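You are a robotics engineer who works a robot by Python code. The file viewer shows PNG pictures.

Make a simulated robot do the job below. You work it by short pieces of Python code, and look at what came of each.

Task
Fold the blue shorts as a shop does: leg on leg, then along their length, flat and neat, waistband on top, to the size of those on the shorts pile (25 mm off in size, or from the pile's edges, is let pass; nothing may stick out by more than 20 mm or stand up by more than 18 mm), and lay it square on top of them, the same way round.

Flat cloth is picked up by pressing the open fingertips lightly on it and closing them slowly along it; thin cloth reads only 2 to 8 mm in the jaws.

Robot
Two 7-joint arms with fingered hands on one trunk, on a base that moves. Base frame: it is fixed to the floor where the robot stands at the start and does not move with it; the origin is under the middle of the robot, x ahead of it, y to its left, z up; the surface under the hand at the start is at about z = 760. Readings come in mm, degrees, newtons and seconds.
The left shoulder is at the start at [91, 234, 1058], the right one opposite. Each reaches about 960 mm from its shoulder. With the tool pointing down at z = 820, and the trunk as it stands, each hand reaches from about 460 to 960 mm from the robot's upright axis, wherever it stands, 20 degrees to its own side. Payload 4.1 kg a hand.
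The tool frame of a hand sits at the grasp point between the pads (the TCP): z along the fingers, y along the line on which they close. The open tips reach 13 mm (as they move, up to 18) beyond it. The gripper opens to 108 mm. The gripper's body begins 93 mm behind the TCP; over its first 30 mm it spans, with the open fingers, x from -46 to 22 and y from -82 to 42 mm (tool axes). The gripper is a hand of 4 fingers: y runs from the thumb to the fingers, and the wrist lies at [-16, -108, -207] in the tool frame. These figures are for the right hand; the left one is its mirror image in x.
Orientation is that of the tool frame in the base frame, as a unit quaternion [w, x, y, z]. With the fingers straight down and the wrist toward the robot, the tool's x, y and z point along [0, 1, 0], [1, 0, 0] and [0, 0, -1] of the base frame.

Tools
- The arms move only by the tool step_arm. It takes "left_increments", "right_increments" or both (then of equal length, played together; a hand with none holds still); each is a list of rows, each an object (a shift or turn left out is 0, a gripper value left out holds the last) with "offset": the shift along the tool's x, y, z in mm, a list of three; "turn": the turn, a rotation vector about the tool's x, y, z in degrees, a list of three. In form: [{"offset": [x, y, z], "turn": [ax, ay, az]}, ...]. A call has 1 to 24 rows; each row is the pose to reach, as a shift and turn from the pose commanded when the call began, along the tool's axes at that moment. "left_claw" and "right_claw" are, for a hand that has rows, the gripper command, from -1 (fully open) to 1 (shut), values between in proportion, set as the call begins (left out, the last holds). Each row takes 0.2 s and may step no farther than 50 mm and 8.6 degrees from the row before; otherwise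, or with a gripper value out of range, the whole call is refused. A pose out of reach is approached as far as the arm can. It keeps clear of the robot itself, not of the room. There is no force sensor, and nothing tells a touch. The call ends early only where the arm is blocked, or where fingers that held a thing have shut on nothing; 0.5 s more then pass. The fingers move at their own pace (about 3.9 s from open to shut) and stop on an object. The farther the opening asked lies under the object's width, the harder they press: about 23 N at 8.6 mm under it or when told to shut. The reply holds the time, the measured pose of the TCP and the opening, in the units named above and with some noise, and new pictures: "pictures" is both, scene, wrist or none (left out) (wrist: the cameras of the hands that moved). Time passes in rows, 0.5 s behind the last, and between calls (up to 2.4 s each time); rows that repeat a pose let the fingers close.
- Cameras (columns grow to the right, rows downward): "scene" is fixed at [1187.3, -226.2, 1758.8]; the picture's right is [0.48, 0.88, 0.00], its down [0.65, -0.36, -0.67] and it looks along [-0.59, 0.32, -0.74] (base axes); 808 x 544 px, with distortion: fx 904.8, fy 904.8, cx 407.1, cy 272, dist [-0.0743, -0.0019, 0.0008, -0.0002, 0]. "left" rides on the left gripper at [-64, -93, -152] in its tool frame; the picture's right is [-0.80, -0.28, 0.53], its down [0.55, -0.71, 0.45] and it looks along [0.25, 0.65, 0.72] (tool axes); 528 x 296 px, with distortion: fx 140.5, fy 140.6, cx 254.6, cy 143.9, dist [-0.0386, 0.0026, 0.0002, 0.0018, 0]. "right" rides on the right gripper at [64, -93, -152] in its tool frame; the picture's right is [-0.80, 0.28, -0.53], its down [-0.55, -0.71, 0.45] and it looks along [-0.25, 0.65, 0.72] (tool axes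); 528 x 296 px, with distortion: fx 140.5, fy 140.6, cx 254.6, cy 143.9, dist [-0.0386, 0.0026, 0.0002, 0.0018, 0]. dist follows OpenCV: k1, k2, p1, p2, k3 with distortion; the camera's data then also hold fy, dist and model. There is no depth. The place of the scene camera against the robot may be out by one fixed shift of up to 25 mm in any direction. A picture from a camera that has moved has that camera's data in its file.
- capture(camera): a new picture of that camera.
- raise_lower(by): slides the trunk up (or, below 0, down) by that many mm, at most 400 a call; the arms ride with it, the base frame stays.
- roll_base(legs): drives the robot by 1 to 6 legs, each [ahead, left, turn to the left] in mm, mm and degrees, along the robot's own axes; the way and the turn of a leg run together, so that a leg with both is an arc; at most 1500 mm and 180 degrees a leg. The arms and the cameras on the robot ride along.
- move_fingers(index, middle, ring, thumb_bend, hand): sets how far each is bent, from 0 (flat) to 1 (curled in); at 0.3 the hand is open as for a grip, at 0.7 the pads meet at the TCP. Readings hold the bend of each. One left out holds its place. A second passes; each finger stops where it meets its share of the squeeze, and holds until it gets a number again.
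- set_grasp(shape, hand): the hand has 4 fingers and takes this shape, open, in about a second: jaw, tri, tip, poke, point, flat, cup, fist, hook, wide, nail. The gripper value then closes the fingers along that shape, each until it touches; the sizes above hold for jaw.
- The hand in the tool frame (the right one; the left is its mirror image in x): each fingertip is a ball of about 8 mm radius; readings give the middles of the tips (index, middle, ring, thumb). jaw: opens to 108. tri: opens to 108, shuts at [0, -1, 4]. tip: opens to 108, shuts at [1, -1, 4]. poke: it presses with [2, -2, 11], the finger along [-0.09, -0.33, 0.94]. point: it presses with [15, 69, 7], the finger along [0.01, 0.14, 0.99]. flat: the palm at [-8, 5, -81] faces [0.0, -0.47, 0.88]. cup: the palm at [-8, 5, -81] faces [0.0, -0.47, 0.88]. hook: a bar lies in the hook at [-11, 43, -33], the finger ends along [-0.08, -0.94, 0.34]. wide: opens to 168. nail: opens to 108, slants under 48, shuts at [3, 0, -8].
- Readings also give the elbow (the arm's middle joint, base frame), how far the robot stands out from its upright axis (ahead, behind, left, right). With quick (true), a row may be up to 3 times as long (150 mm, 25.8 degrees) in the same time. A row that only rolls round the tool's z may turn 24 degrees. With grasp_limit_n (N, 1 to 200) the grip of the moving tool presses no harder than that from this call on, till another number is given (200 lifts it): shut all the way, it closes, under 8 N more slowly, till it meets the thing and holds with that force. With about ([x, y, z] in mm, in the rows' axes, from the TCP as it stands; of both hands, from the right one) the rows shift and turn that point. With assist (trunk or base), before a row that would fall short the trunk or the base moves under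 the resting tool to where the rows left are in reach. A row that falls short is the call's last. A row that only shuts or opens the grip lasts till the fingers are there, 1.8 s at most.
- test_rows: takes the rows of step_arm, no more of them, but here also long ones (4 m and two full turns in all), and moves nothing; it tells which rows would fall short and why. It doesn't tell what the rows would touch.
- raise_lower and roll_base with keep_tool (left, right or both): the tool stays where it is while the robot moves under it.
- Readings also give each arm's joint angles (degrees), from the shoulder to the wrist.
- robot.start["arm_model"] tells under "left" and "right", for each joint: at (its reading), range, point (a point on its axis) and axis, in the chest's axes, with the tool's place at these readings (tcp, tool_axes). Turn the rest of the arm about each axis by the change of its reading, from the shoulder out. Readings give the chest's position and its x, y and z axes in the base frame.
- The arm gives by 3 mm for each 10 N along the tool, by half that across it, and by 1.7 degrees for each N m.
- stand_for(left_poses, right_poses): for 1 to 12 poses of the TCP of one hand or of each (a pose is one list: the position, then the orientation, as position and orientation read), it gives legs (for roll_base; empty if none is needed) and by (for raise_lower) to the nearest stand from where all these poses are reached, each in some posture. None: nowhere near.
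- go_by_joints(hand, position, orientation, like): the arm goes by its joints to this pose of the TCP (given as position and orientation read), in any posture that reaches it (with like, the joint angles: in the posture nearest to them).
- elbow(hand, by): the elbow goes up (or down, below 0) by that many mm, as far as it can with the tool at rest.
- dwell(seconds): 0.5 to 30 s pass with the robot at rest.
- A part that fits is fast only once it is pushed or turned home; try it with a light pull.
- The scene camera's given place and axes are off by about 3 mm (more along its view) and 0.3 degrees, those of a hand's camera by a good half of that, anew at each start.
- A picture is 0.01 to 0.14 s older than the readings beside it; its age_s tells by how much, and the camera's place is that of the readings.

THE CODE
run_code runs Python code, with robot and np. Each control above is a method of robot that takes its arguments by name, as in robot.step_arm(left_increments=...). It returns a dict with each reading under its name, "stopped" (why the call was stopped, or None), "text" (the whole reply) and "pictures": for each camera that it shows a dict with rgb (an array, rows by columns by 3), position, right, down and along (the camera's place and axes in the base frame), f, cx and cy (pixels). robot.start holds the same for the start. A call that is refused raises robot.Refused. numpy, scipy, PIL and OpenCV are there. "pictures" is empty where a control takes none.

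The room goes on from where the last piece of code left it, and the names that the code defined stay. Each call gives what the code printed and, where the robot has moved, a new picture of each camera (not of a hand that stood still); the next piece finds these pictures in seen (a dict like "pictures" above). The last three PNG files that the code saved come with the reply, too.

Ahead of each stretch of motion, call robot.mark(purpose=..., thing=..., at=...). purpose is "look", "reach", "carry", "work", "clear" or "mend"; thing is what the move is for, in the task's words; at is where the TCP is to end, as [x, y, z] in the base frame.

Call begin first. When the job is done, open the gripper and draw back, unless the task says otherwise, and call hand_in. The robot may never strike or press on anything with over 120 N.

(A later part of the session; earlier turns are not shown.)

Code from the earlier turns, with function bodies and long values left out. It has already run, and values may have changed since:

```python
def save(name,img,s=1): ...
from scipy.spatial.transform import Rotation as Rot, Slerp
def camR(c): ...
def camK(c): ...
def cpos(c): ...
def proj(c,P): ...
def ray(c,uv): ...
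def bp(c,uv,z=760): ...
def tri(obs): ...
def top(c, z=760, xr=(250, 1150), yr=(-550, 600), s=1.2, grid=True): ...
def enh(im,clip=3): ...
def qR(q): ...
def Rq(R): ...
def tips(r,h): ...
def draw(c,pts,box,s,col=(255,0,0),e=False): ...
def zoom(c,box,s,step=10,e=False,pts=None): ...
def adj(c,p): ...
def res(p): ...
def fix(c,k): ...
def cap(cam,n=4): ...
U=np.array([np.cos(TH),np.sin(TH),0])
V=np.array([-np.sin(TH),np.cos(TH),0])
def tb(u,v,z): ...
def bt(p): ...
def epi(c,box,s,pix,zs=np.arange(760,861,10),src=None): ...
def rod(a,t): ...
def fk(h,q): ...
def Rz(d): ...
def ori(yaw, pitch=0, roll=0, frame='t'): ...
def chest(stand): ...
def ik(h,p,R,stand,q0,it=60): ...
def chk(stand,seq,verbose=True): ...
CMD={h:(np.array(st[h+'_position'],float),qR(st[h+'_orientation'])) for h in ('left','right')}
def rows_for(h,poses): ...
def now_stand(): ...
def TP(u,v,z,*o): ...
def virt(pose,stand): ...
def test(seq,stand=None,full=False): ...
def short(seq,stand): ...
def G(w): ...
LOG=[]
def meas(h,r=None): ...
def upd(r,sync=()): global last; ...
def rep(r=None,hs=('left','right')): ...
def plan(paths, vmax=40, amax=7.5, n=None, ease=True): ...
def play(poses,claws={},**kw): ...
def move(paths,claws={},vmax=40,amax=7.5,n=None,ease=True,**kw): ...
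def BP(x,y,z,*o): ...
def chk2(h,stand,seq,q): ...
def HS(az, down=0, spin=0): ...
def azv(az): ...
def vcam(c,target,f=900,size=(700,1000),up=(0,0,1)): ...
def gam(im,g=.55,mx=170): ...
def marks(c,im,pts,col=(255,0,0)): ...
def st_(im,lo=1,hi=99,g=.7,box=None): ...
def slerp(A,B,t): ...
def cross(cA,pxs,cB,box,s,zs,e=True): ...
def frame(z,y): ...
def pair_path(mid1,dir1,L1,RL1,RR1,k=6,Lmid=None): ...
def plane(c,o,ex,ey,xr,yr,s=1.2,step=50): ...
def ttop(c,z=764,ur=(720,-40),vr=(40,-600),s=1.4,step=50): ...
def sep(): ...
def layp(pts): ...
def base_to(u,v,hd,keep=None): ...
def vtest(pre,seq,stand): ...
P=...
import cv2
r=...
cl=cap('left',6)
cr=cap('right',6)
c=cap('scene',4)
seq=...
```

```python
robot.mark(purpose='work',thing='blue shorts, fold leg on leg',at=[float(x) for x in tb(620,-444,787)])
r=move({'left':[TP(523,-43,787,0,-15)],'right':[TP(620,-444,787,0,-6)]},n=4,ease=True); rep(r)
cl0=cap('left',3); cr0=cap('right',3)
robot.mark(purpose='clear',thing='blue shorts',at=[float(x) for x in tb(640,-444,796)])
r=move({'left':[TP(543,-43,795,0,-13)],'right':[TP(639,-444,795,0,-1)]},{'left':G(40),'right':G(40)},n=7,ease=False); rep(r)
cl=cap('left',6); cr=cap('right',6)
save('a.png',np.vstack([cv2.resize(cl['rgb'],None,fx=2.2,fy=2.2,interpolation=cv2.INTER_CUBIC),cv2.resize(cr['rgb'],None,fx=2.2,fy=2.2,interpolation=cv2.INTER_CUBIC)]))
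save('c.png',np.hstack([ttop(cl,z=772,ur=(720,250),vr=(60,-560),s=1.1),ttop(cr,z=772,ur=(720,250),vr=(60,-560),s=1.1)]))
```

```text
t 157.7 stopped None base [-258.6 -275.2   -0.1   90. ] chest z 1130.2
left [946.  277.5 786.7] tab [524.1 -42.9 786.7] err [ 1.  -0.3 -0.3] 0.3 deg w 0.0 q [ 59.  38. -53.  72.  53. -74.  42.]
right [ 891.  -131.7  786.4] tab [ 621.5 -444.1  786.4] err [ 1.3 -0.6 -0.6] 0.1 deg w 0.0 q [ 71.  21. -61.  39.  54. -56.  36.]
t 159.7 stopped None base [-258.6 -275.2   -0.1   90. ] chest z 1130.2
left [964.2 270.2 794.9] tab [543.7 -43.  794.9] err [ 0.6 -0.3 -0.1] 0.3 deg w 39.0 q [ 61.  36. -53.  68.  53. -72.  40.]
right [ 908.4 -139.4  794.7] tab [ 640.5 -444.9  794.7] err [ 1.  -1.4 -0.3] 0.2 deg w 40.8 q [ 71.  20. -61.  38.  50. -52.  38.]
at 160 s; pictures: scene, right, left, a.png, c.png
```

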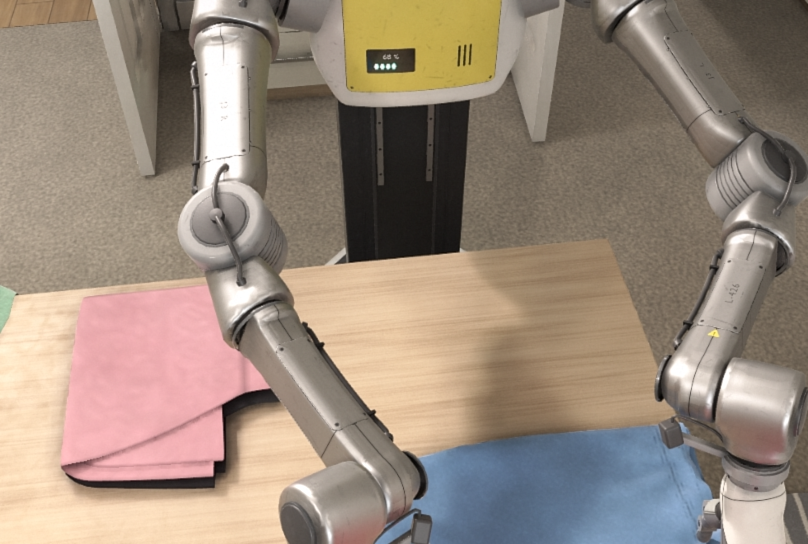

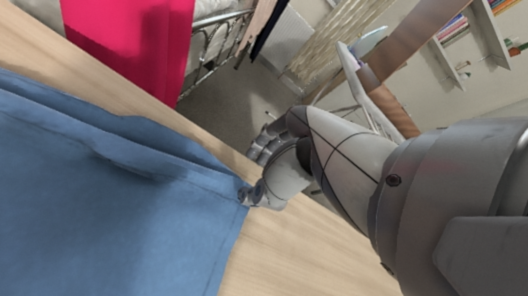

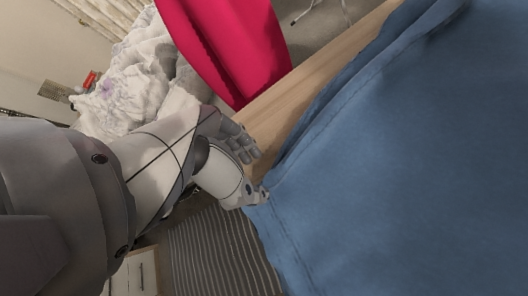

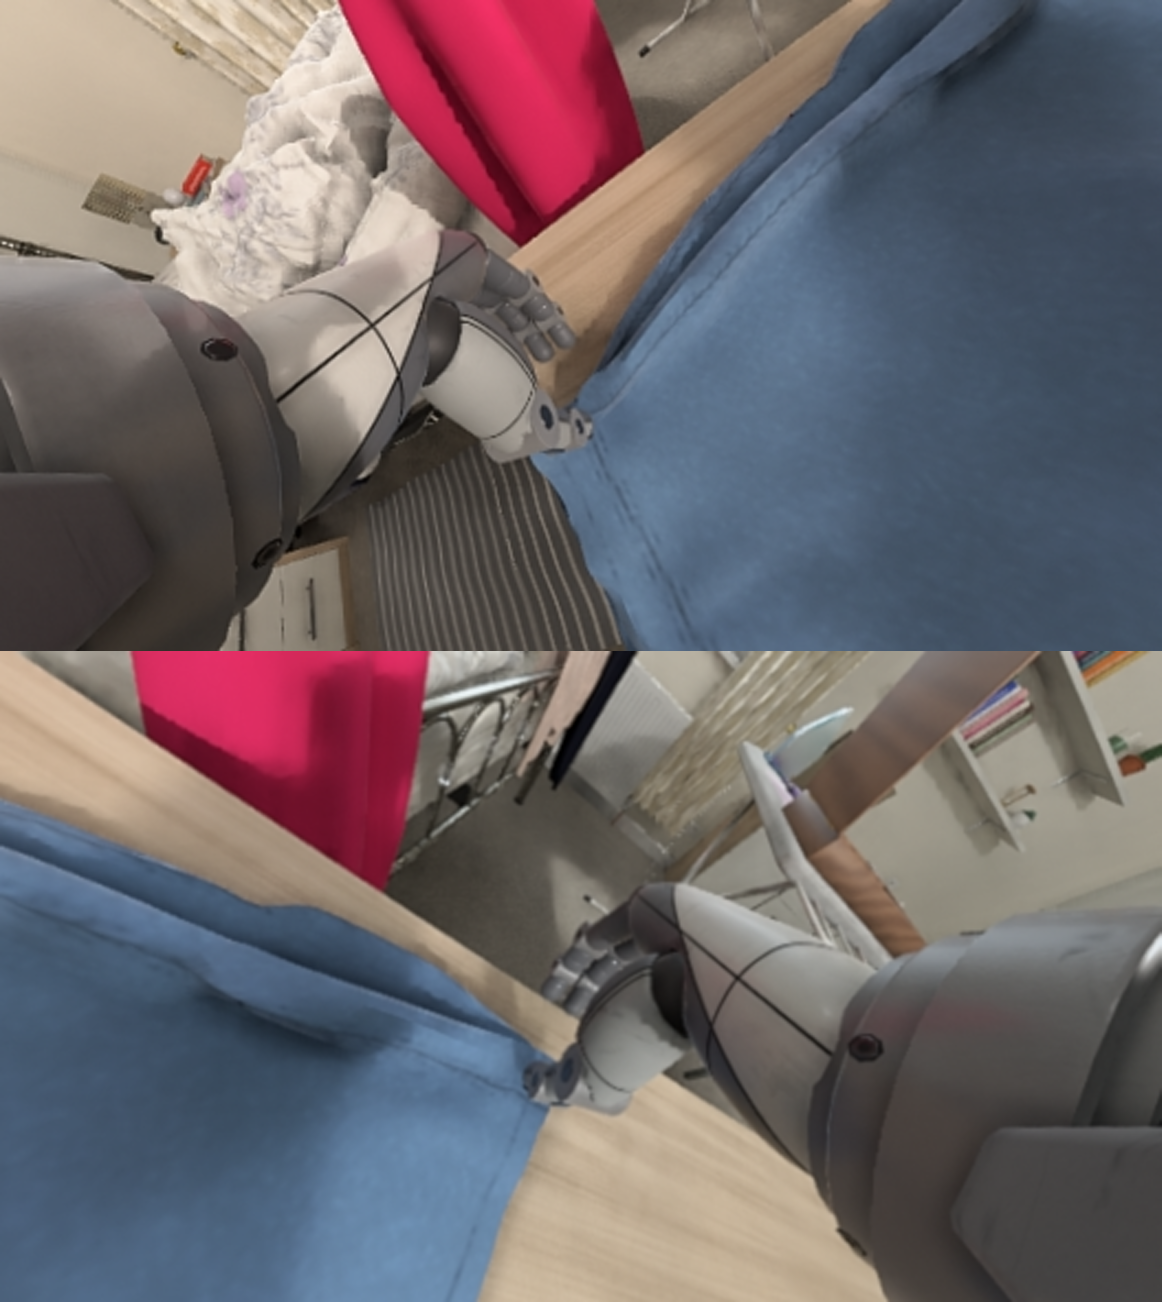

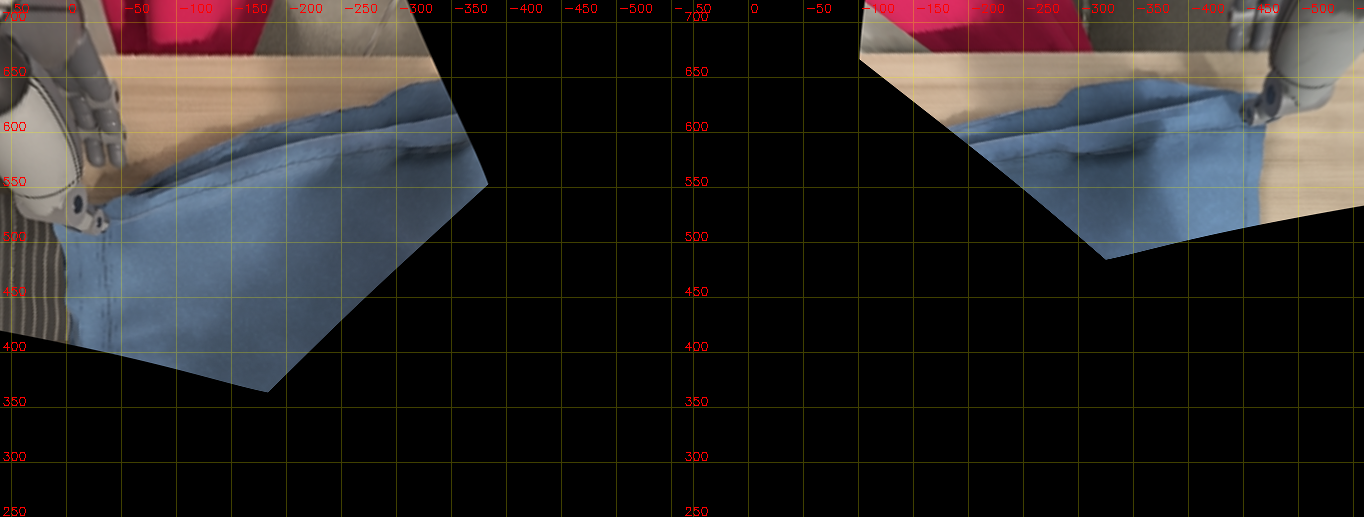

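```python
def dense(A,B,n): return [slerp(A,B,(i+1)/n) for i in range(n)]
st0=(-258.6,-275.2,-0.1,90)
for name,L,R in [('Lnear',(372,-258,-90),(580,-258,90)),('Rnear',(580,-258,-90),(372,-258,90))]:
    seq={'left':[(550,-50,880,-10,0),(L[0],L[1]+60,880,-70,0),(L[0],L[1],775,L[2],5),(L[0],L[1],1070,L[2],5)],'right':[(640,-444,880,10,0),(R[0],R[1]-60,880,70,0),(R[0],R[1],775,R[2],5),(R[0],R[1],1070,R[2],5)]}
    for st in [st0,(-258,-400,0,90),(-258,-400,15,90),(-258,-275,0,0),(-258,-275,0,180)]:
        print(name,st,short(seq,st))
```

```text
Lnear (-258.6, -275.2, -0.1, 90) {'r': 'row 2, 3, 4 (row 2: the arm is stretched; short by 6.0 mm and 3.0 degrees; no clear posture reaches the last p'}
Lnear (-258, -400, 0, 90) {'r': 'row 2, 3, 4 (row 2: the arm is stretched; short by 59.0 mm and 26.0 degrees; no clear posture reaches the last'}
Lnear (-258, -400, 15, 90) {'r': 'row 3, 4 (row 3: the arm is stretched; short by 48.0 mm and 8.0 degrees; no clear posture reaches the last pos'}
Lnear (-258, -275, 0, 0) {'r': 'row 3, 4 (row 3: the arm is stretched; short by 121.0 mm and 21.0 degrees; no clear posture reaches the last p'}
Lnear (-258, -275, 0, 180) {'r': 'row 2, 3, 4 (row 2: the arm is stretched; short by 38.0 mm and 17.0 degrees; no clear posture reaches the last'}
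Rnear (-258.6, -275.2, -0.1, 90) {'l': 'row 3, 4 (row 3: the arm is stretched; short by 121.0 mm and 21.0 degrees; no clear posture reaches the last p'}
Rnear (-258, -400, 0, 90) {'l': 'row 2, 3, 4 (row 2: the arm is stretched; short by 4.0 mm and 1.0 degrees; no clear posture reaches the last p'}
Rnear (-258, -400, 15, 90) {'l': 'row 2, 3, 4 (row 2: the arm is stretched; short by 83.0 mm and 33.0 degrees; no clear posture reaches the last'}
Rnear (-258, -275, 0, 0) {'l': 'row 3, 4 (row 3: the arm is stretched; short by 111.0 mm and 19.0 degrees; no clear posture reaches the last p'}
Rnear (-258, -275, 0, 180) {'l': 'row 2, 3, 4 (row 2: the arm is stretched; short by 15.0 mm and 6.0 degrees; no clear posture reaches the last '}
at 160 s; pictures: scene
```

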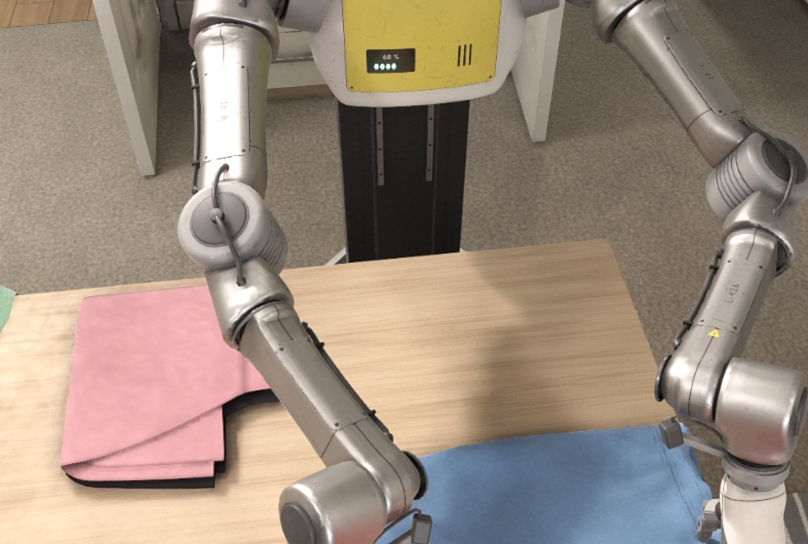

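```python
def LP(u,v,z,yaw,pitch=0,lean=0):
    # lean>0: fingers point toward +u
    p,R=TP(u,v,z,yaw,pitch)
    return p,Rot.from_rotvec(-V*np.radians(lean)).as_matrix()@R
print((LP(0,0,0,90,0,20)[1][:,2]@U))
def sh(seq,st):
    r=short(seq,st)
    if isinstance(r,str): return r
    import re
    return {k:re.sub(r'the arm is ','',v)[:70] for k,v in r.items()}
for st in [(-258.6,-275.2,-0.1,90),(-258,-400,0,90),(-258,-400,15,90),(-258,-400,30,90),(-258,-300,20,90),(-258,-500,30,90)]:
  for yaw,lean in [(90,10),(90,20),(70,0),(70,10)]:
    seq={'left':[TP(550,-50,880,-10,0),LP(372,-200,880,-70,0),LP(372,-258,775,-90,5),LP(372,-258,1060,-90,5)],'right':[TP(600,-444,880,10,10),LP(560,-318,880,50,5,20),LP(580,-258,775,yaw,5,lean),LP(530,-280,1060,yaw,5,lean)]}
    print(st,yaw,lean,sh(seq,st))
```

```text
0.3420201433256687
(-258.6, -275.2, -0.1, 90) 90 10 {'r': 'row 3, 4 (row 3: stretched; short by 25.0 mm and 8.0 degrees; another '}
(-258.6, -275.2, -0.1, 90) 90 20 {}
(-258.6, -275.2, -0.1, 90) 70 0 {'r': 'row 3, 4 (row 3: stretched; short by 18.0 mm and 4.0 degrees; another '}
(-258.6, -275.2, -0.1, 90) 70 10 {}
(-258, -400, 0, 90) 90 10 {'r': 'row 3, 4 (row 3: stretched; short by 47.0 mm and 16.0 degrees; another'}
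(-258, -400, 0, 90) 90 20 {'r': 'row 3, 4 (row 3: stretched; short by 31.0 mm and 10.0 degrees; another'}
(-258, -400, 0, 90) 70 0 {'r': 'row 3, 4 (row 3: stretched; short by 43.0 mm and 10.0 degrees; another'}
(-258, -400, 0, 90) 70 10 {'r': 'row 3, 4 (row 3: stretched; short by 24.0 mm and 4.0 degrees; another '}
(-258, -400, 15, 90) 90 10 {}
(-258, -400, 15, 90) 90 20 {}
(-258, -400, 15, 90) 70 0 {}
(-258, -400, 15, 90) 70 10 {}
(-258, -400, 30, 90) 90 10 {'l': 'row 1, 2 (row 1: stretched; short by 65.0 mm and 7.0 degrees; another '}
(-258, -400, 30, 90) 90 20 {'l': 'row 1, 2 (row 1: stretched; short by 65.0 mm and 7.0 degrees; another '}
(-258, -400, 30, 90) 70 0 {'l': 'row 1, 2 (row 1: stretched; short by 65.0 mm and 7.0 degrees; another '}
(-258, -400, 30, 90) 70 10 {'l': 'row 1, 2 (row 1: stretched; short by 65.0 mm and 7.0 degrees; another '}
(-258, -300, 20, 90) 90 10 {}
(-258, -300, 20, 90) 90 20 {}
(-258, -300, 20, 90) 70 0 {}
(-258, -300, 20, 90) 70 10 {}
(-258, -500, 30, 90) 90 10 {'l': 'row 1, 2 (row 1: stretched; short by 98.0 mm and 14.0 degrees; another'}
(-258, -500, 30, 90) 90 20 {'l': 'row 1, 2 (row 1: stretched; short by 98.0 mm and 14.0 degrees; another'}
(-258, -500, 30, 90) 70 0 {'l': 'row 1, 2 (row 1: stretched; short by 98.0 mm and 14.0 degrees; another'}
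(-258, -500, 30, 90) 70 10 {'l': 'row 1, 2 (row 1: stretched; short by 98.0 mm and 14.0 degrees; another'}
at 160 s; pictures: scene
```

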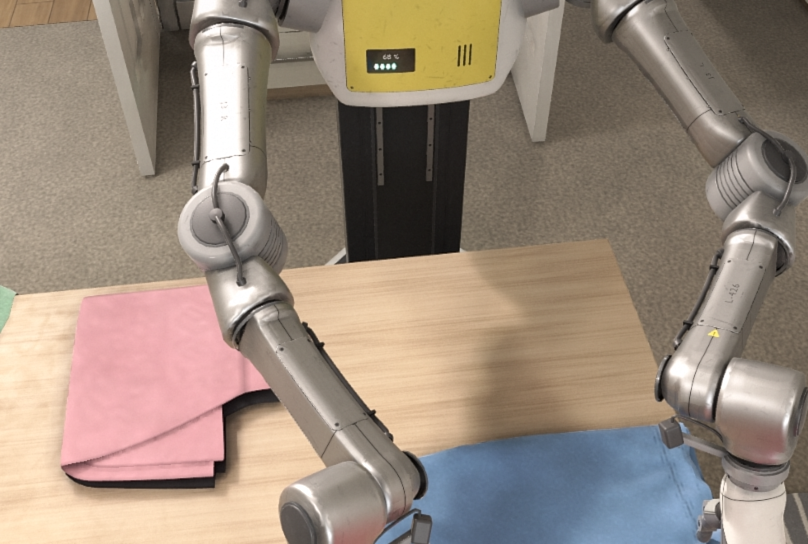

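```python
def fulltest(mode,s1,s2,lean=0,tilt=20):
    n_,f_=('left','right') if mode=='L' else ('right','left')
    yw={'left':-90,'right':90}; sg={'left':-1,'right':1}
    seq={h:[] for h in yw}
    for h,u,u2,ln in [(n_,372,62,0),(f_,580,270,lean)]:
        y=yw[h]
        seq[h]+=[virt(LP(u-30,-258-sg[h]*110,880,y*0.4,5,10),s1),virt(LP(u,-258,775,y,5,ln),s1),virt(LP(u-20,-258,1045,y,5,ln),s1)]
        for v,z,t in [(-470,1045,0),(-545,975,0),(-620,925,.3),(-700,868,.7),(-765,815,1),(-800,850,1)]:
            seq[h].append(virt(LP(u2,v,z,y,5+(sg[h]*tilt-5)*t,ln),s2))
    return sh(seq,None)
for s1 in [(-258,-400,15,90),(-258,-350,20,90),(-258,-400,22,90)]:
    for s2 in [(-450,-700,0,90),(-450,-700,15,90),(-500,-700,0,90),(-450,-690,-10,90)]:
        print('L',s1,s2,fulltest('L',s1,s2))
for s1 in [(-258,-275,-15,90),(-258,-275,-25,90)]:
    for s2 in [(-450,-540,0,90),(-450,-540,-15,90),(-450,-600,0,90),(-420,-480,-20,90)]:
        print('R',s1,s2,fulltest('R',s1,s2))
```

```text
L (-258, -400, 15, 90) (-450, -700, 0, 90) {'r': 'row 2, 3, 4 (row 2: stretched; short by 21.0 mm and 7.0 degrees; anoth'}
L (-258, -400, 15, 90) (-450, -700, 15, 90) {'r': 'row 2, 3 (row 2: stretched; short by 21.0 mm and 7.0 degrees; another '}
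L (-258, -400, 15, 90) (-500, -700, 0, 90) {'r': 'row 2, 3, 4, 5 (row 2: stretched; short by 21.0 mm and 7.0 degrees; an'}
L (-258, -400, 15, 90) (-450, -690, -10, 90) {'r': 'row 2, 3, 4, 5 (row 2: stretched; short by 21.0 mm and 7.0 degrees; an'}
L (-258, -350, 20, 90) (-450, -700, 0, 90) {'r': 'row 4 (row 4: stretched; short by 9.0 mm and 0.0 degrees; another post'}
L (-258, -350, 20, 90) (-450, -700, 15, 90) {}
L (-258, -350, 20, 90) (-500, -700, 0, 90) {'r': 'row 4, 5 (row 4: stretched; short by 118.0 mm and 5.0 degrees; another'}
L (-258, -350, 20, 90) (-450, -690, -10, 90) {'r': 'row 4, 5 (row 4: stretched; short by 92.0 mm and 6.0 degrees; another '}
L (-258, -400, 22, 90) (-450, -700, 0, 90) {'r': 'row 4 (row 4: stretched; short by 9.0 mm and 0.0 degrees; another post'}
L (-258, -400, 22, 90) (-450, -700, 15, 90) {}
L (-258, -400, 22, 90) (-500, -700, 0, 90) {'r': 'row 4, 5 (row 4: stretched; short by 125.0 mm and 7.0 degrees; another'}
L (-258, -400, 22, 90) (-450, -690, -10, 90) {'r': 'row 4, 5 (row 4: stretched; short by 97.0 mm and 6.0 degrees; another '}
R (-258, -275, -15, 90) (-450, -540, 0, 90) {'l': 'row 8, 9 (row 8: stretched; short by 81.0 mm and 8.0 degrees; no clear'}
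R (-258, -275, -15, 90) (-450, -540, -15, 90) {'l': 'row 9 (row 9: stretched; short by 7.0 mm and 0.0 degrees; no clear pos'}
R (-258, -275, -15, 90) (-450, -600, 0, 90) {'l': 'row 8, 9 (row 8: stretched; short by 32.0 mm and 3.0 degrees; no clear'}
R (-258, -275, -15, 90) (-420, -480, -20, 90) {}
R (-258, -275, -25, 90) (-450, -540, 0, 90) {'l': 'row 8, 9 (row 8: stretched; short by 81.0 mm and 8.0 degrees; no clear'}
R (-258, -275, -25, 90) (-450, -540, -15, 90) {}
R (-258, -275, -25, 90) (-450, -600, 0, 90) {'l': 'row 8, 9 (row 8: stretched; short by 32.0 mm and 3.0 degrees; no clear'}
R (-258, -275, -25, 90) (-420, -480, -20, 90) {}
at 160 s; pictures: scene
```

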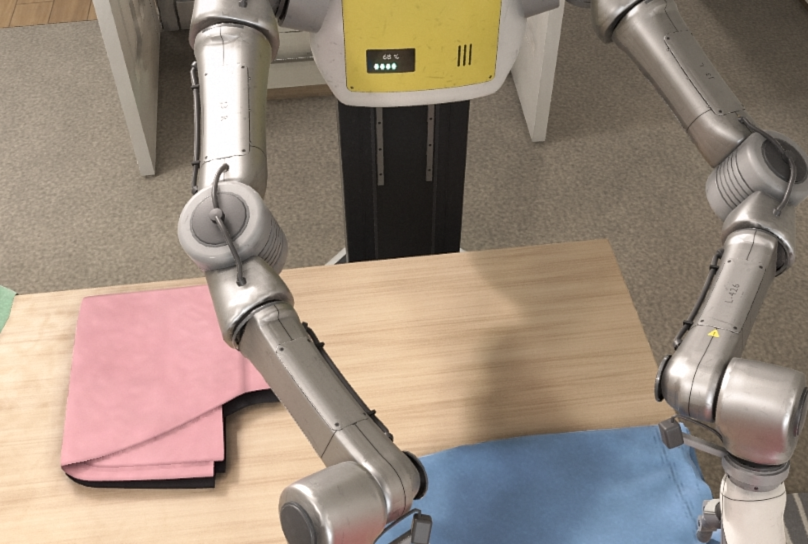

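```python
seen_=set()
for r_ in LOG:
    for h in ('left','right'):
        try:
            w=r_[h+'_width']; k=(h,round(w/3))
            if k in seen_ and w>1: continue
            if k in seen_ and r_['t']<140: continue
            seen_.add(k)
            p,R=meas(h,r_); T=(tips(r_,h)-p)@R
            print(h,r_['t'],w,r_.get(h+'_shape'),np.round(T,1).tolist())
        except Exception as e: pass
```

```text
left 4.9 107.8 jaw [[-8.9, 60.3, 3.9], [9.7, 62.6, 3.7], [28.3, 61.9, 0.1], [7.2, -60.7, 2.7]]
right 4.9 108.0 jaw [[9.0, 60.9, 3.7], [-9.9, 62.6, 3.9], [-27.8, 61.7, 0.6], [-6.4, -61.1, 1.5]]
left 8.5 46.0 jaw [[-9.0, 30.9, 4.8], [10.0, 30.7, 3.4], [26.5, 31.8, -1.0], [2.0, -30.7, 3.2]]
right 8.5 47.0 jaw [[9.0, 31.6, 3.6], [-10.4, 31.1, 4.1], [-26.0, 32.0, -0.1], [-3.6, -32.1, 2.8]]
right 12.0 46.0 jaw [[9.0, 31.6, 3.6], [-10.4, 31.1, 4.1], [-26.0, 32.0, -0.1], [-2.5, -27.9, 2.1]]
left 16.9 0.0 jaw [[-11.9, 3.2, 5.7], [10.9, -5.0, 2.0], [27.1, -0.5, 0.3], [-0.6, -6.3, 3.1]]
right 16.9 0.0 jaw [[9.5, -0.9, 3.9], [-11.1, -5.4, 2.0], [-26.9, 0.1, 0.2], [2.3, -6.0, 1.4]]
right 28.5 56.0 jaw [[9.2, 36.7, 5.0], [-10.6, 36.6, 4.7], [-27.1, 37.2, -0.6], [-4.3, -36.5, 2.5]]
right 33.2 14.0 jaw [[9.0, 10.2, 3.7], [-10.1, 11.8, 2.8], [-27.0, 8.1, 0.9], [1.5, -11.2, 0.2]]
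right 34.8 3.0 jaw [[4.4, 10.0, 5.0], [-10.2, 5.6, 3.1], [-26.9, 2.0, 0.6], [1.1, -6.9, 1.2]]
left 54.7 51.0 jaw [[-8.7, 32.7, 4.2], [8.5, 32.7, 4.1], [26.8, 32.7, 0.5], [2.7, -33.1, 2.5]]
left 63.8 39.2 jaw [[-9.2, 27.9, 3.2], [9.7, 27.7, 4.5], [27.0, 28.0, 1.5], [2.6, -28.0, 3.2]]
right 94.1 63.0 jaw [[8.9, 41.3, 3.8], [-10.3, 40.6, 3.5], [-27.9, 40.9, -0.4], [-4.0, -40.1, 2.3]]
right 96.1 42.8 jaw [[8.1, 26.3, 4.1], [-10.6, 25.6, 3.8], [-26.8, 26.0, 1.4], [-1.5, -29.3, 1.8]]
left 136.5 63.0 jaw [[-9.2, 37.5, 4.8], [10.5, 39.3, 4.0], [26.6, 39.8, -0.1], [3.7, -38.9, 3.3]]
right 136.5 61.5 jaw [[8.0, 39.1, 4.7], [-10.5, 39.2, 3.9], [-27.6, 39.4, 0.8], [-4.8, -38.7, 3.0]]
left 141.2 46.8 jaw [[-8.8, 30.9, 4.2], [10.1, 29.9, 3.8], [27.5, 30.3, 0.6], [3.4, -30.9, 1.9]]
left 143.8 0.0 jaw [[-9.3, -0.3, 3.2], [7.5, 2.3, 5.1], [27.0, 0.2, -0.5], [-0.1, -12.2, 4.2]]
right 143.8 0.0 jaw [[8.6, 1.4, 4.5], [-8.3, 2.2, 6.4], [-26.8, -0.1, -0.0], [-1.1, -14.2, 5.7]]
left 145.6 0.0 jaw [[-9.3, 1.7, 3.7], [10.2, 2.6, 5.5], [27.0, 0.2, -0.5], [-2.0, -10.0, 4.3]]
right 145.6 0.0 jaw [[9.4, 0.7, 3.8], [-14.4, 0.3, 4.1], [-27.4, -2.3, -1.4], [0.6, -9.3, 4.9]]
left 149.6 0.0 jaw [[-9.3, 1.7, 3.7], [10.2, 2.6, 5.5], [27.0, 0.2, -0.5], [-2.0, -10.0, 4.3]]
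right 149.6 0.0 jaw [[11.1, 1.8, 4.1], [-13.4, 0.8, 5.3], [-26.8, -1.5, -0.5], [1.0, -7.2, 4.2]]
left 152.8 0.0 jaw [[-9.3, 1.7, 3.7], [10.2, 2.6, 5.5], [27.0, 0.2, -0.5], [-2.0, -10.0, 4.3]]
right 152.8 0.0 jaw [[11.1, 1.8, 4.1], [-13.4, 0.8, 5.3], [-26.8, -1.5, -0.5], [1.0, -7.2, 4.2]]
left 156.4 0.0 jaw [[-9.3, 1.7, 3.7], [10.2, 2.6, 5.5], [27.0, 0.2, -0.5], [-2.0, -10.0, 4.3]]
right 156.4 0.0 jaw [[9.8, 3.1, 5.7], [-13.4, 0.8, 5.3], [-26.8, -1.5, -0.5], [1.0, -7.2, 4.2]]
left 157.7 0.0 jaw [[-9.3, 1.7, 3.7], [10.2, 2.6, 5.5], [27.0, 0.2, -0.5], [-2.0, -10.0, 4.3]]
right 157.7 0.0 jaw [[9.8, 3.1, 5.7], [-13.4, 0.8, 5.3], [-26.8, -1.5, -0.5], [1.0, -7.2, 4.2]]
at 160 s; pictures: none, as the robot has not moved
```

```python
s1=(-258,-300,-18,90)
Ltop=virt(LP(545,-262,915,-75,0,8),s1)
print(bt(Ltop[0]))
seqL=[TP(546,-43,835,-5,-6),slerp(TP(546,-43,880,-5,0),Ltop,0.5),Ltop]
seqR=[TP(636,-444,835,3,3),LP(520,-370,905,45,3,5),LP(385,-265,915,90,1.5,0)]
P=plan({'left':seqL,'right':seqR},vmax=36)
print(len(P['left']),test(P)[:200])
print(fulltest('R',s1,(-440,-520,-18,90)))
```

```text
[493.87   7.74 915.  ]
Traceback (most recent call last):
  File "code80", line 4, in <module>
    seqL=[TP(546,-43,835,-5,-6),slerp(TP(546,-43,880,-5,0),Ltop,0.5),Ltop]
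                                ~~~~~^^^^^^^^^^^^^^^^^^^^^^^^^^^^^^^
  File "code46", line 2, in slerp
    def slerp(A,B,t): return Slerp([0,1],Rot.from_matrix([A,B]))(t).as_matrix()
                                         ~~~~~~~~~~~~~~~^^^^^^^
ValueError: setting an array element with a sequence. The requested array has an inhomogeneous shape after 3 dimensions. The detected shape was (2, 2, 3) + inhomogeneous part.
at 160 s; pictures: none, as the robot has not moved
```

```python
seqL=[TP(546,-43,835,-5,-6),LP(520,-18,890,-32,0,4),Ltop]
seqR=[TP(636,-444,835,3,3),LP(520,-370,905,45,3,5),LP(385,-265,915,90,1.5,0)]
P=plan({'left':seqL,'right':seqR},vmax=36)
t_=test(P); print(len(P['left']),t_[:200])
print(fulltest('R',s1,(-440,-520,-18,90)))
if 'every row' in t_:
    robot.mark(purpose='reach',thing='blue shorts, ends of the cross fold',at=[float(x) for x in tb(385,-265,915)])
    r=play(P,{'left':G(70),'right':G(70)}); rep(r)
    cl1=cap('left',4); cr1=cap('right',4); c1=cap('scene',3)
    save('c.png',np.hstack([ttop(cl1,z=770,ur=(720,250),vr=(60,-560),s=1.1),ttop(cr1,z=770,ur=(720,250),vr=(60,-560),s=1.1)]))
```

```text
15 every row is in reach
left fingertips at the last pose, as now bent (base frame): [[935.0, 306.0, 911.0], [952.0, 310.0, 913.0], [968.0, 314.0, 920.0], [933.0, 364.0, 911.0]]
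right fingertips at the l
{}
t 163.2 stopped None base [-258.6 -275.2   -0.1   90. ] chest z 1130.4
left [936.8 335.5 914.6] tab [494.4   7.8 914.6] err [ 0.6 -0.1 -0.4] 0.3 deg w 67.0 q [ 58.  58. -44.  89.  85. -62. -23.]
right [735.4 120.9 915.4] tab [ 384.7 -265.3  915.4] err [-0.3 -0.2  0.4] 0.2 deg w 68.5 q [ 71.  38. -56.  95.  95. -66. -24.]
at 163 s; pictures: scene, right, left, c.png
```

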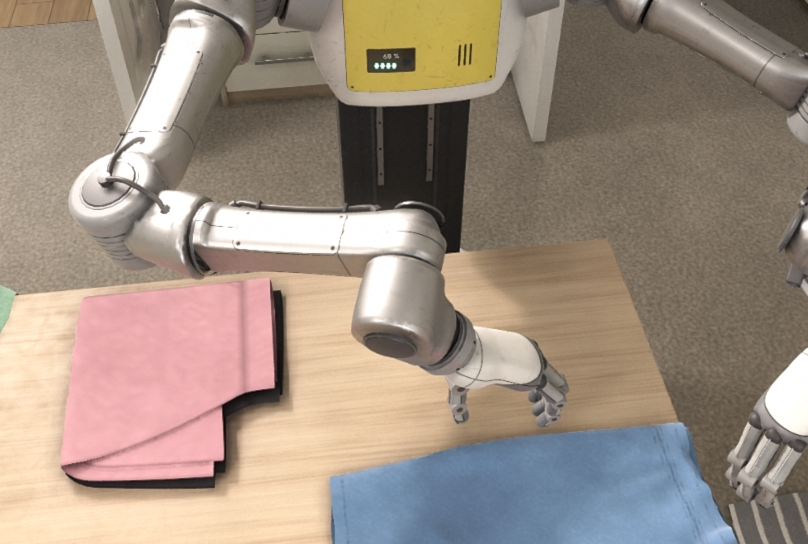

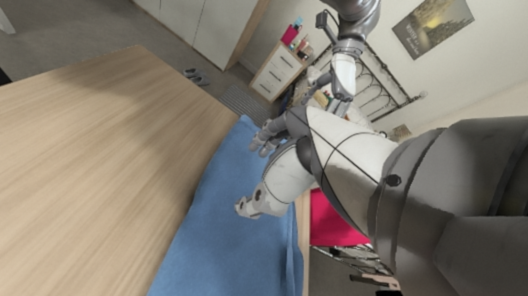

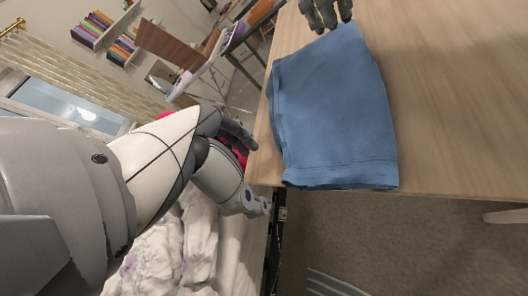

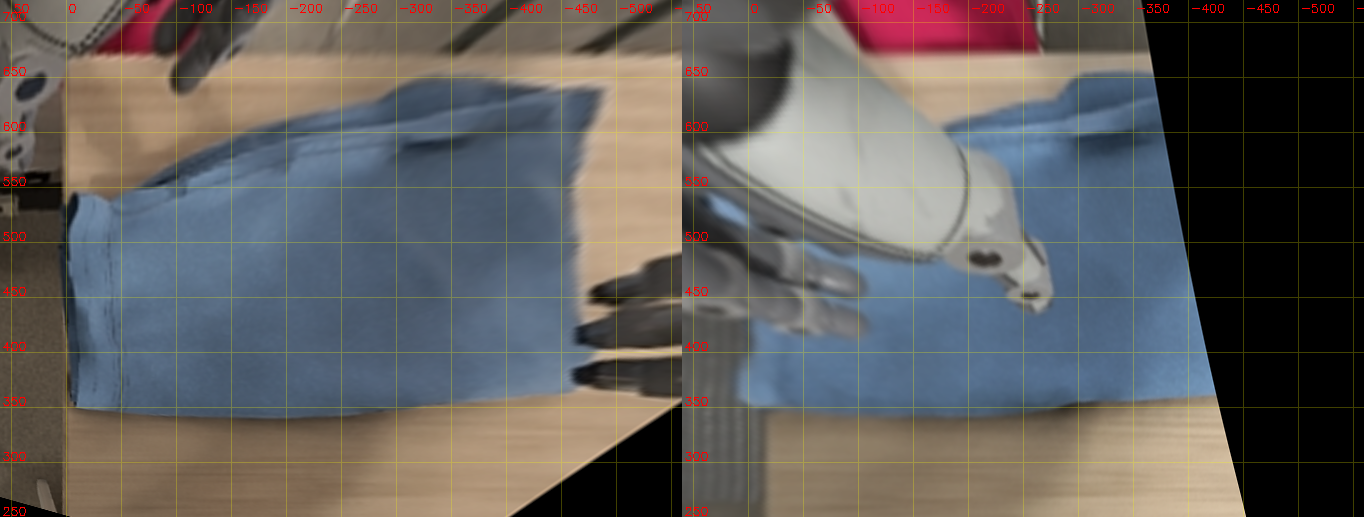

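```python
save('a.png',ttop(c1,z=770,ur=(560,-20),vr=(60,-840),s=1.5))
save('b.png',zoom(cl1,(250,10,420,200),6,10))
save('c.png',zoom(cr1,(130,100,330,296),5,10))
```

```text
at 163 s; pictures: a.png, b.png, c.png
```

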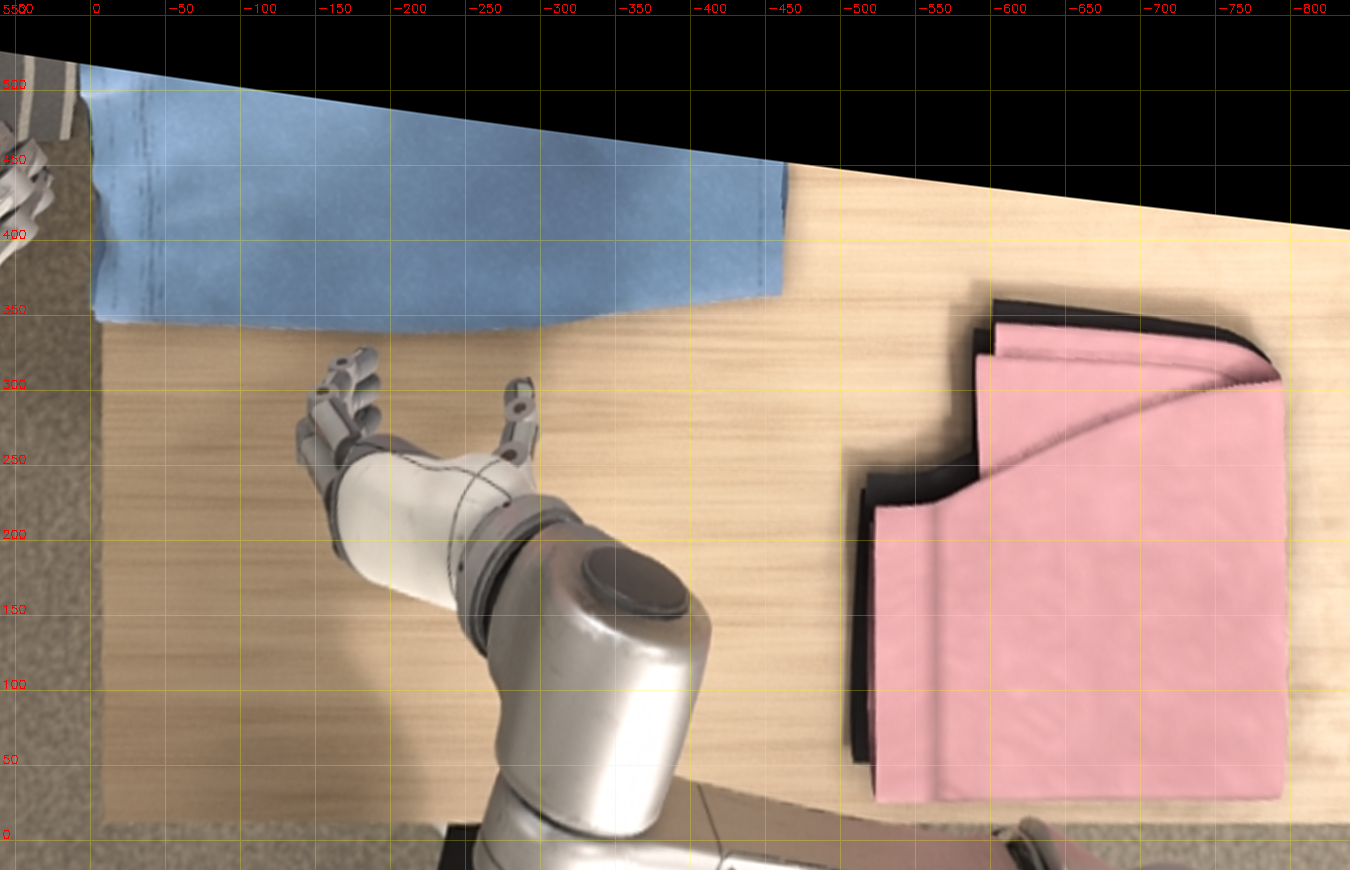

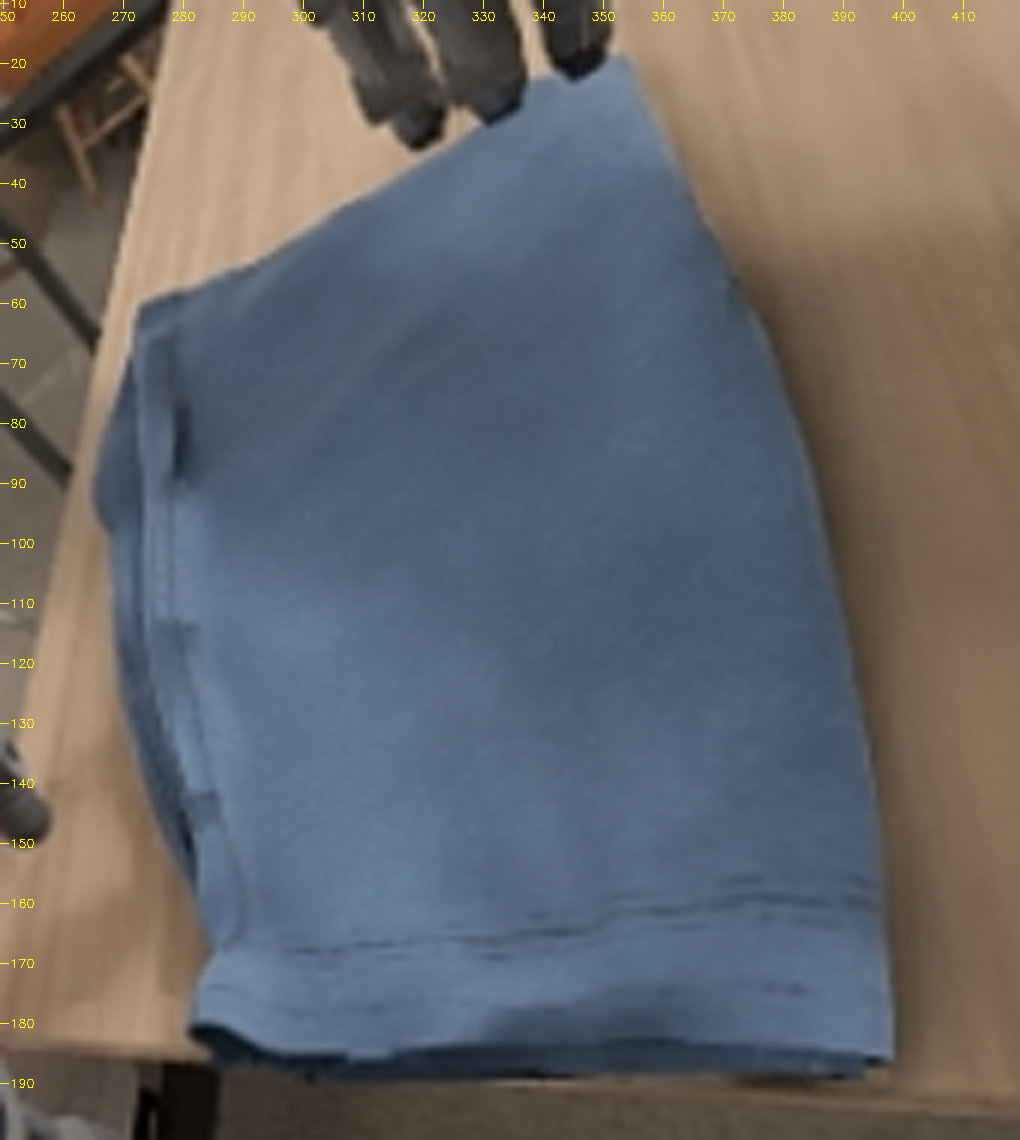

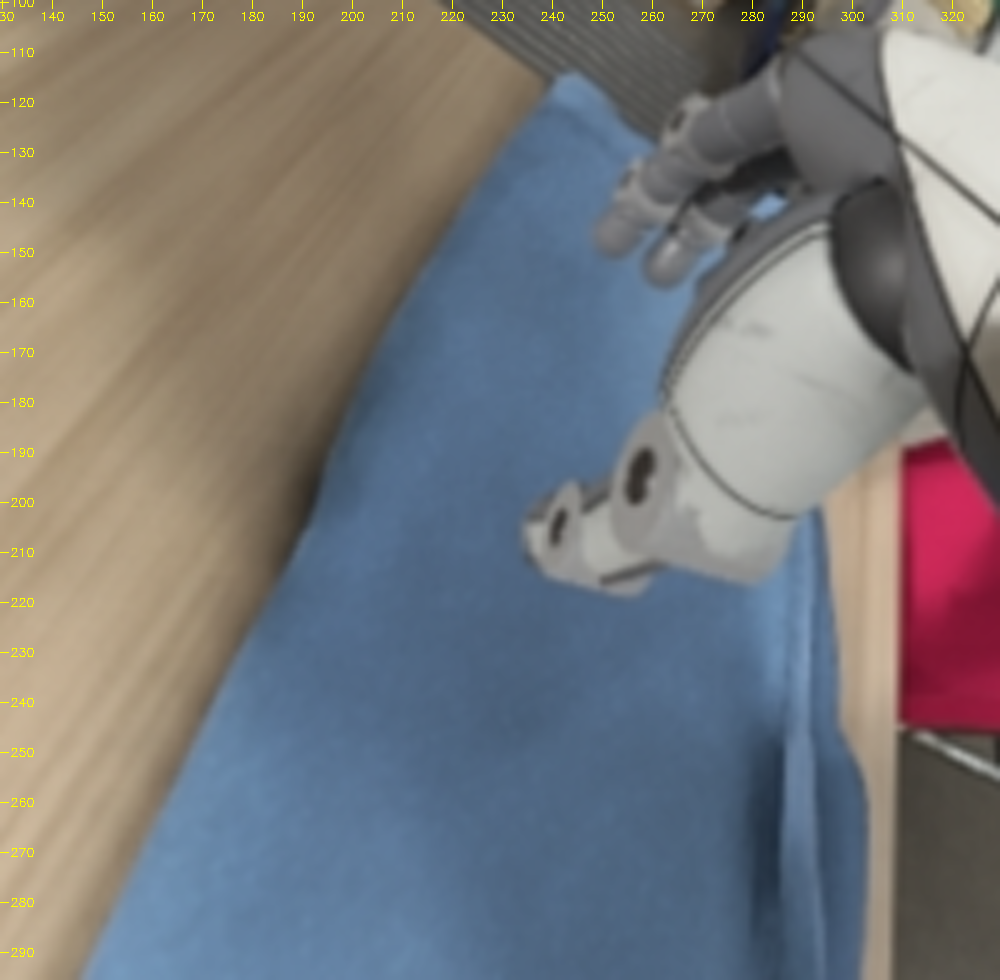

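```python
for px in [(478,455),(462,466),(450,470),(420,476),(332,490)]: print(bt(bp(c1,px,764)).round())
robot.mark(purpose='reach',thing='blue shorts, ends of the cross fold',at=[float(x) for x in tb(545,-262,915)])
r=base_to(-258,-300,-18,keep='right'); rep(r)
print(bt(CMD['left'][0]),bt(CMD['right'][0]))
cl2=cap('left',4)
save('c.png',ttop(cl2,z=770,ur=(720,250),vr=(60,-560),s=1.6))
```

```text
[ 355. -273.  764.]
[ 367. -296.  764.]
[ 371. -312.  764.]
[ 374. -350.  764.]
[ 379. -459.  764.]
t 166.6 stopped None base [-259.7 -302.   -18.    90. ] chest z 1130.3
left [886.6  64.4 914.6] tab [ 546.1 -263.   914.6] err [0. 0. 0.] 0.0 deg w 67.0 q [ 58.  58. -44.  89.  85. -62. -23.]
right [735.5 120.1 914.7] tab [ 385.1 -266.   914.7] err [0. 0. 0.] 0.0 deg w 68.5 q [ 82.   8. -58.  70.  97. -69. -36.]
[ 546.13 -262.98  914.6 ] [ 385.12 -265.97  914.7 ]
at 167 s; pictures: scene, left, c.png
```

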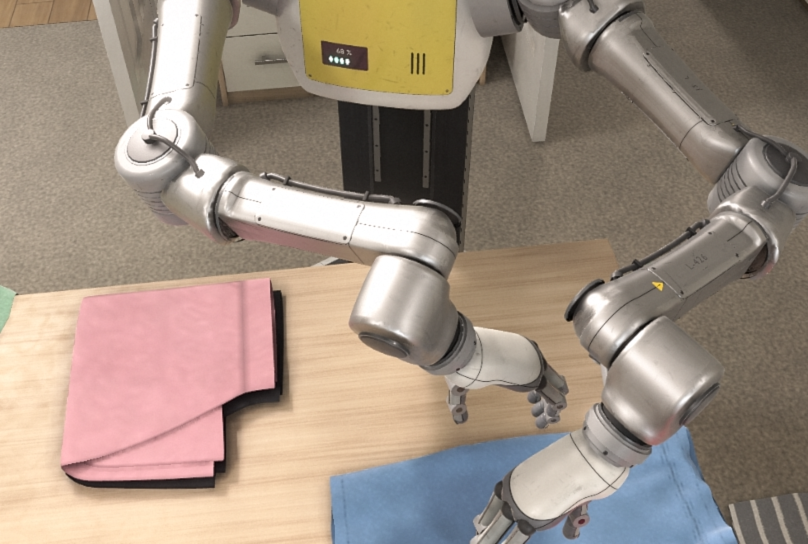

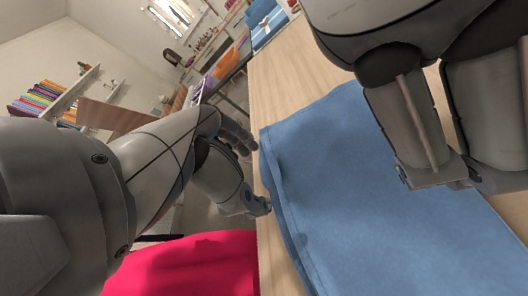

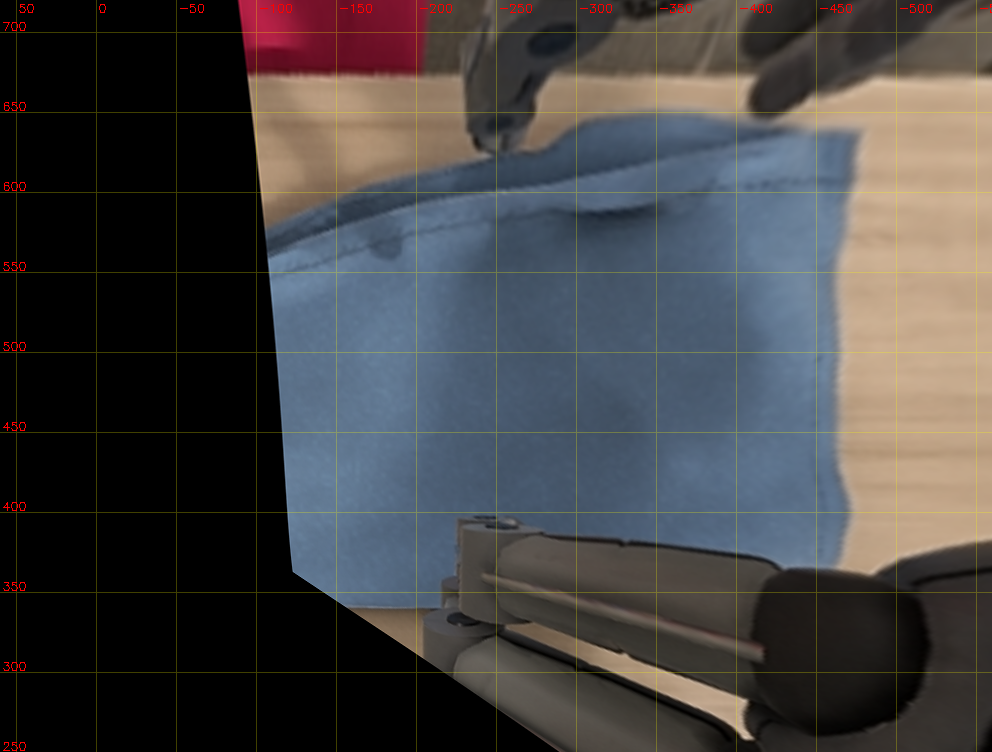

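```python
seqL=[LP(568,-268,830,-88,1.5,3),LP(572,-268,788,-90,1.5,2)]
seqR=[LP(384,-268,830,90,1.5,0),LP(384,-268,788,90,1.5,0)]
P=plan({'left':seqL,'right':seqR},vmax=32)
for z in (781,776,773.5):
    P['left'].append(LP(572,-268,z,-90,1.5,2)); P['right'].append(LP(384,-268,z,90,1.5,0))
t_=test(P); print(t_[:100])
if 'every row' in t_:
    robot.mark(purpose='reach',thing='blue shorts, ends of the cross fold',at=[float(x) for x in tb(384,-268,774)])
    r=play(P); rep(r)
    print([bt(x).round(1) for x in tips(r,'left')]);print([bt(x).round(1) for x in tips(r,'right')])
    cl=cap('left',3); cr=cap('right',3)
    save('b.png',np.vstack([cv2.resize(cl['rgb'][80:280,140:400],None,fx=4,fy=4,interpolation=cv2.INTER_CUBIC),cv2.resize(cr['rgb'][80:280,140:400],None,fx=4,fy=4,interpolation=cv2.INTER_CUBIC)]))
```

```text
every row is in reach
left fingertips at the last pose, as now bent (base frame): [[886.0, 13.0, 771
t 169.1 stopped None base [-259.7 -302.   -18.    90. ] chest z 1130.5
left [908.3  49.5 776. ] tab [ 571.8 -269.   776. ] err [-0.6 -0.8  2.5] 0.3 deg w 68.0 q [ 59.  41. -43.  54.  96. -69. -62.]
right [733.7 119.5 776. ] tab [ 383.7 -267.2  776. ] err [-0.   0.9  2.5] 0.3 deg w 69.0 q [ 73.   3. -64.  61.  93. -62. -46.]
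[array([ 563.7, -311.6,  773.4]), array([ 580.6, -311.9,  773.7]), array([ 598.7, -313.3,  778.7]), array([ 576.8, -226.8,  773.5])]
[array([ 375.1, -223.3,  772.9]), array([ 393.1, -224.1,  773.7]), array([ 412.6, -224.3,  777. ]), array([ 389.3, -310.3,  772.5])]
at 169 s; pictures: scene, right, left, b.png
```

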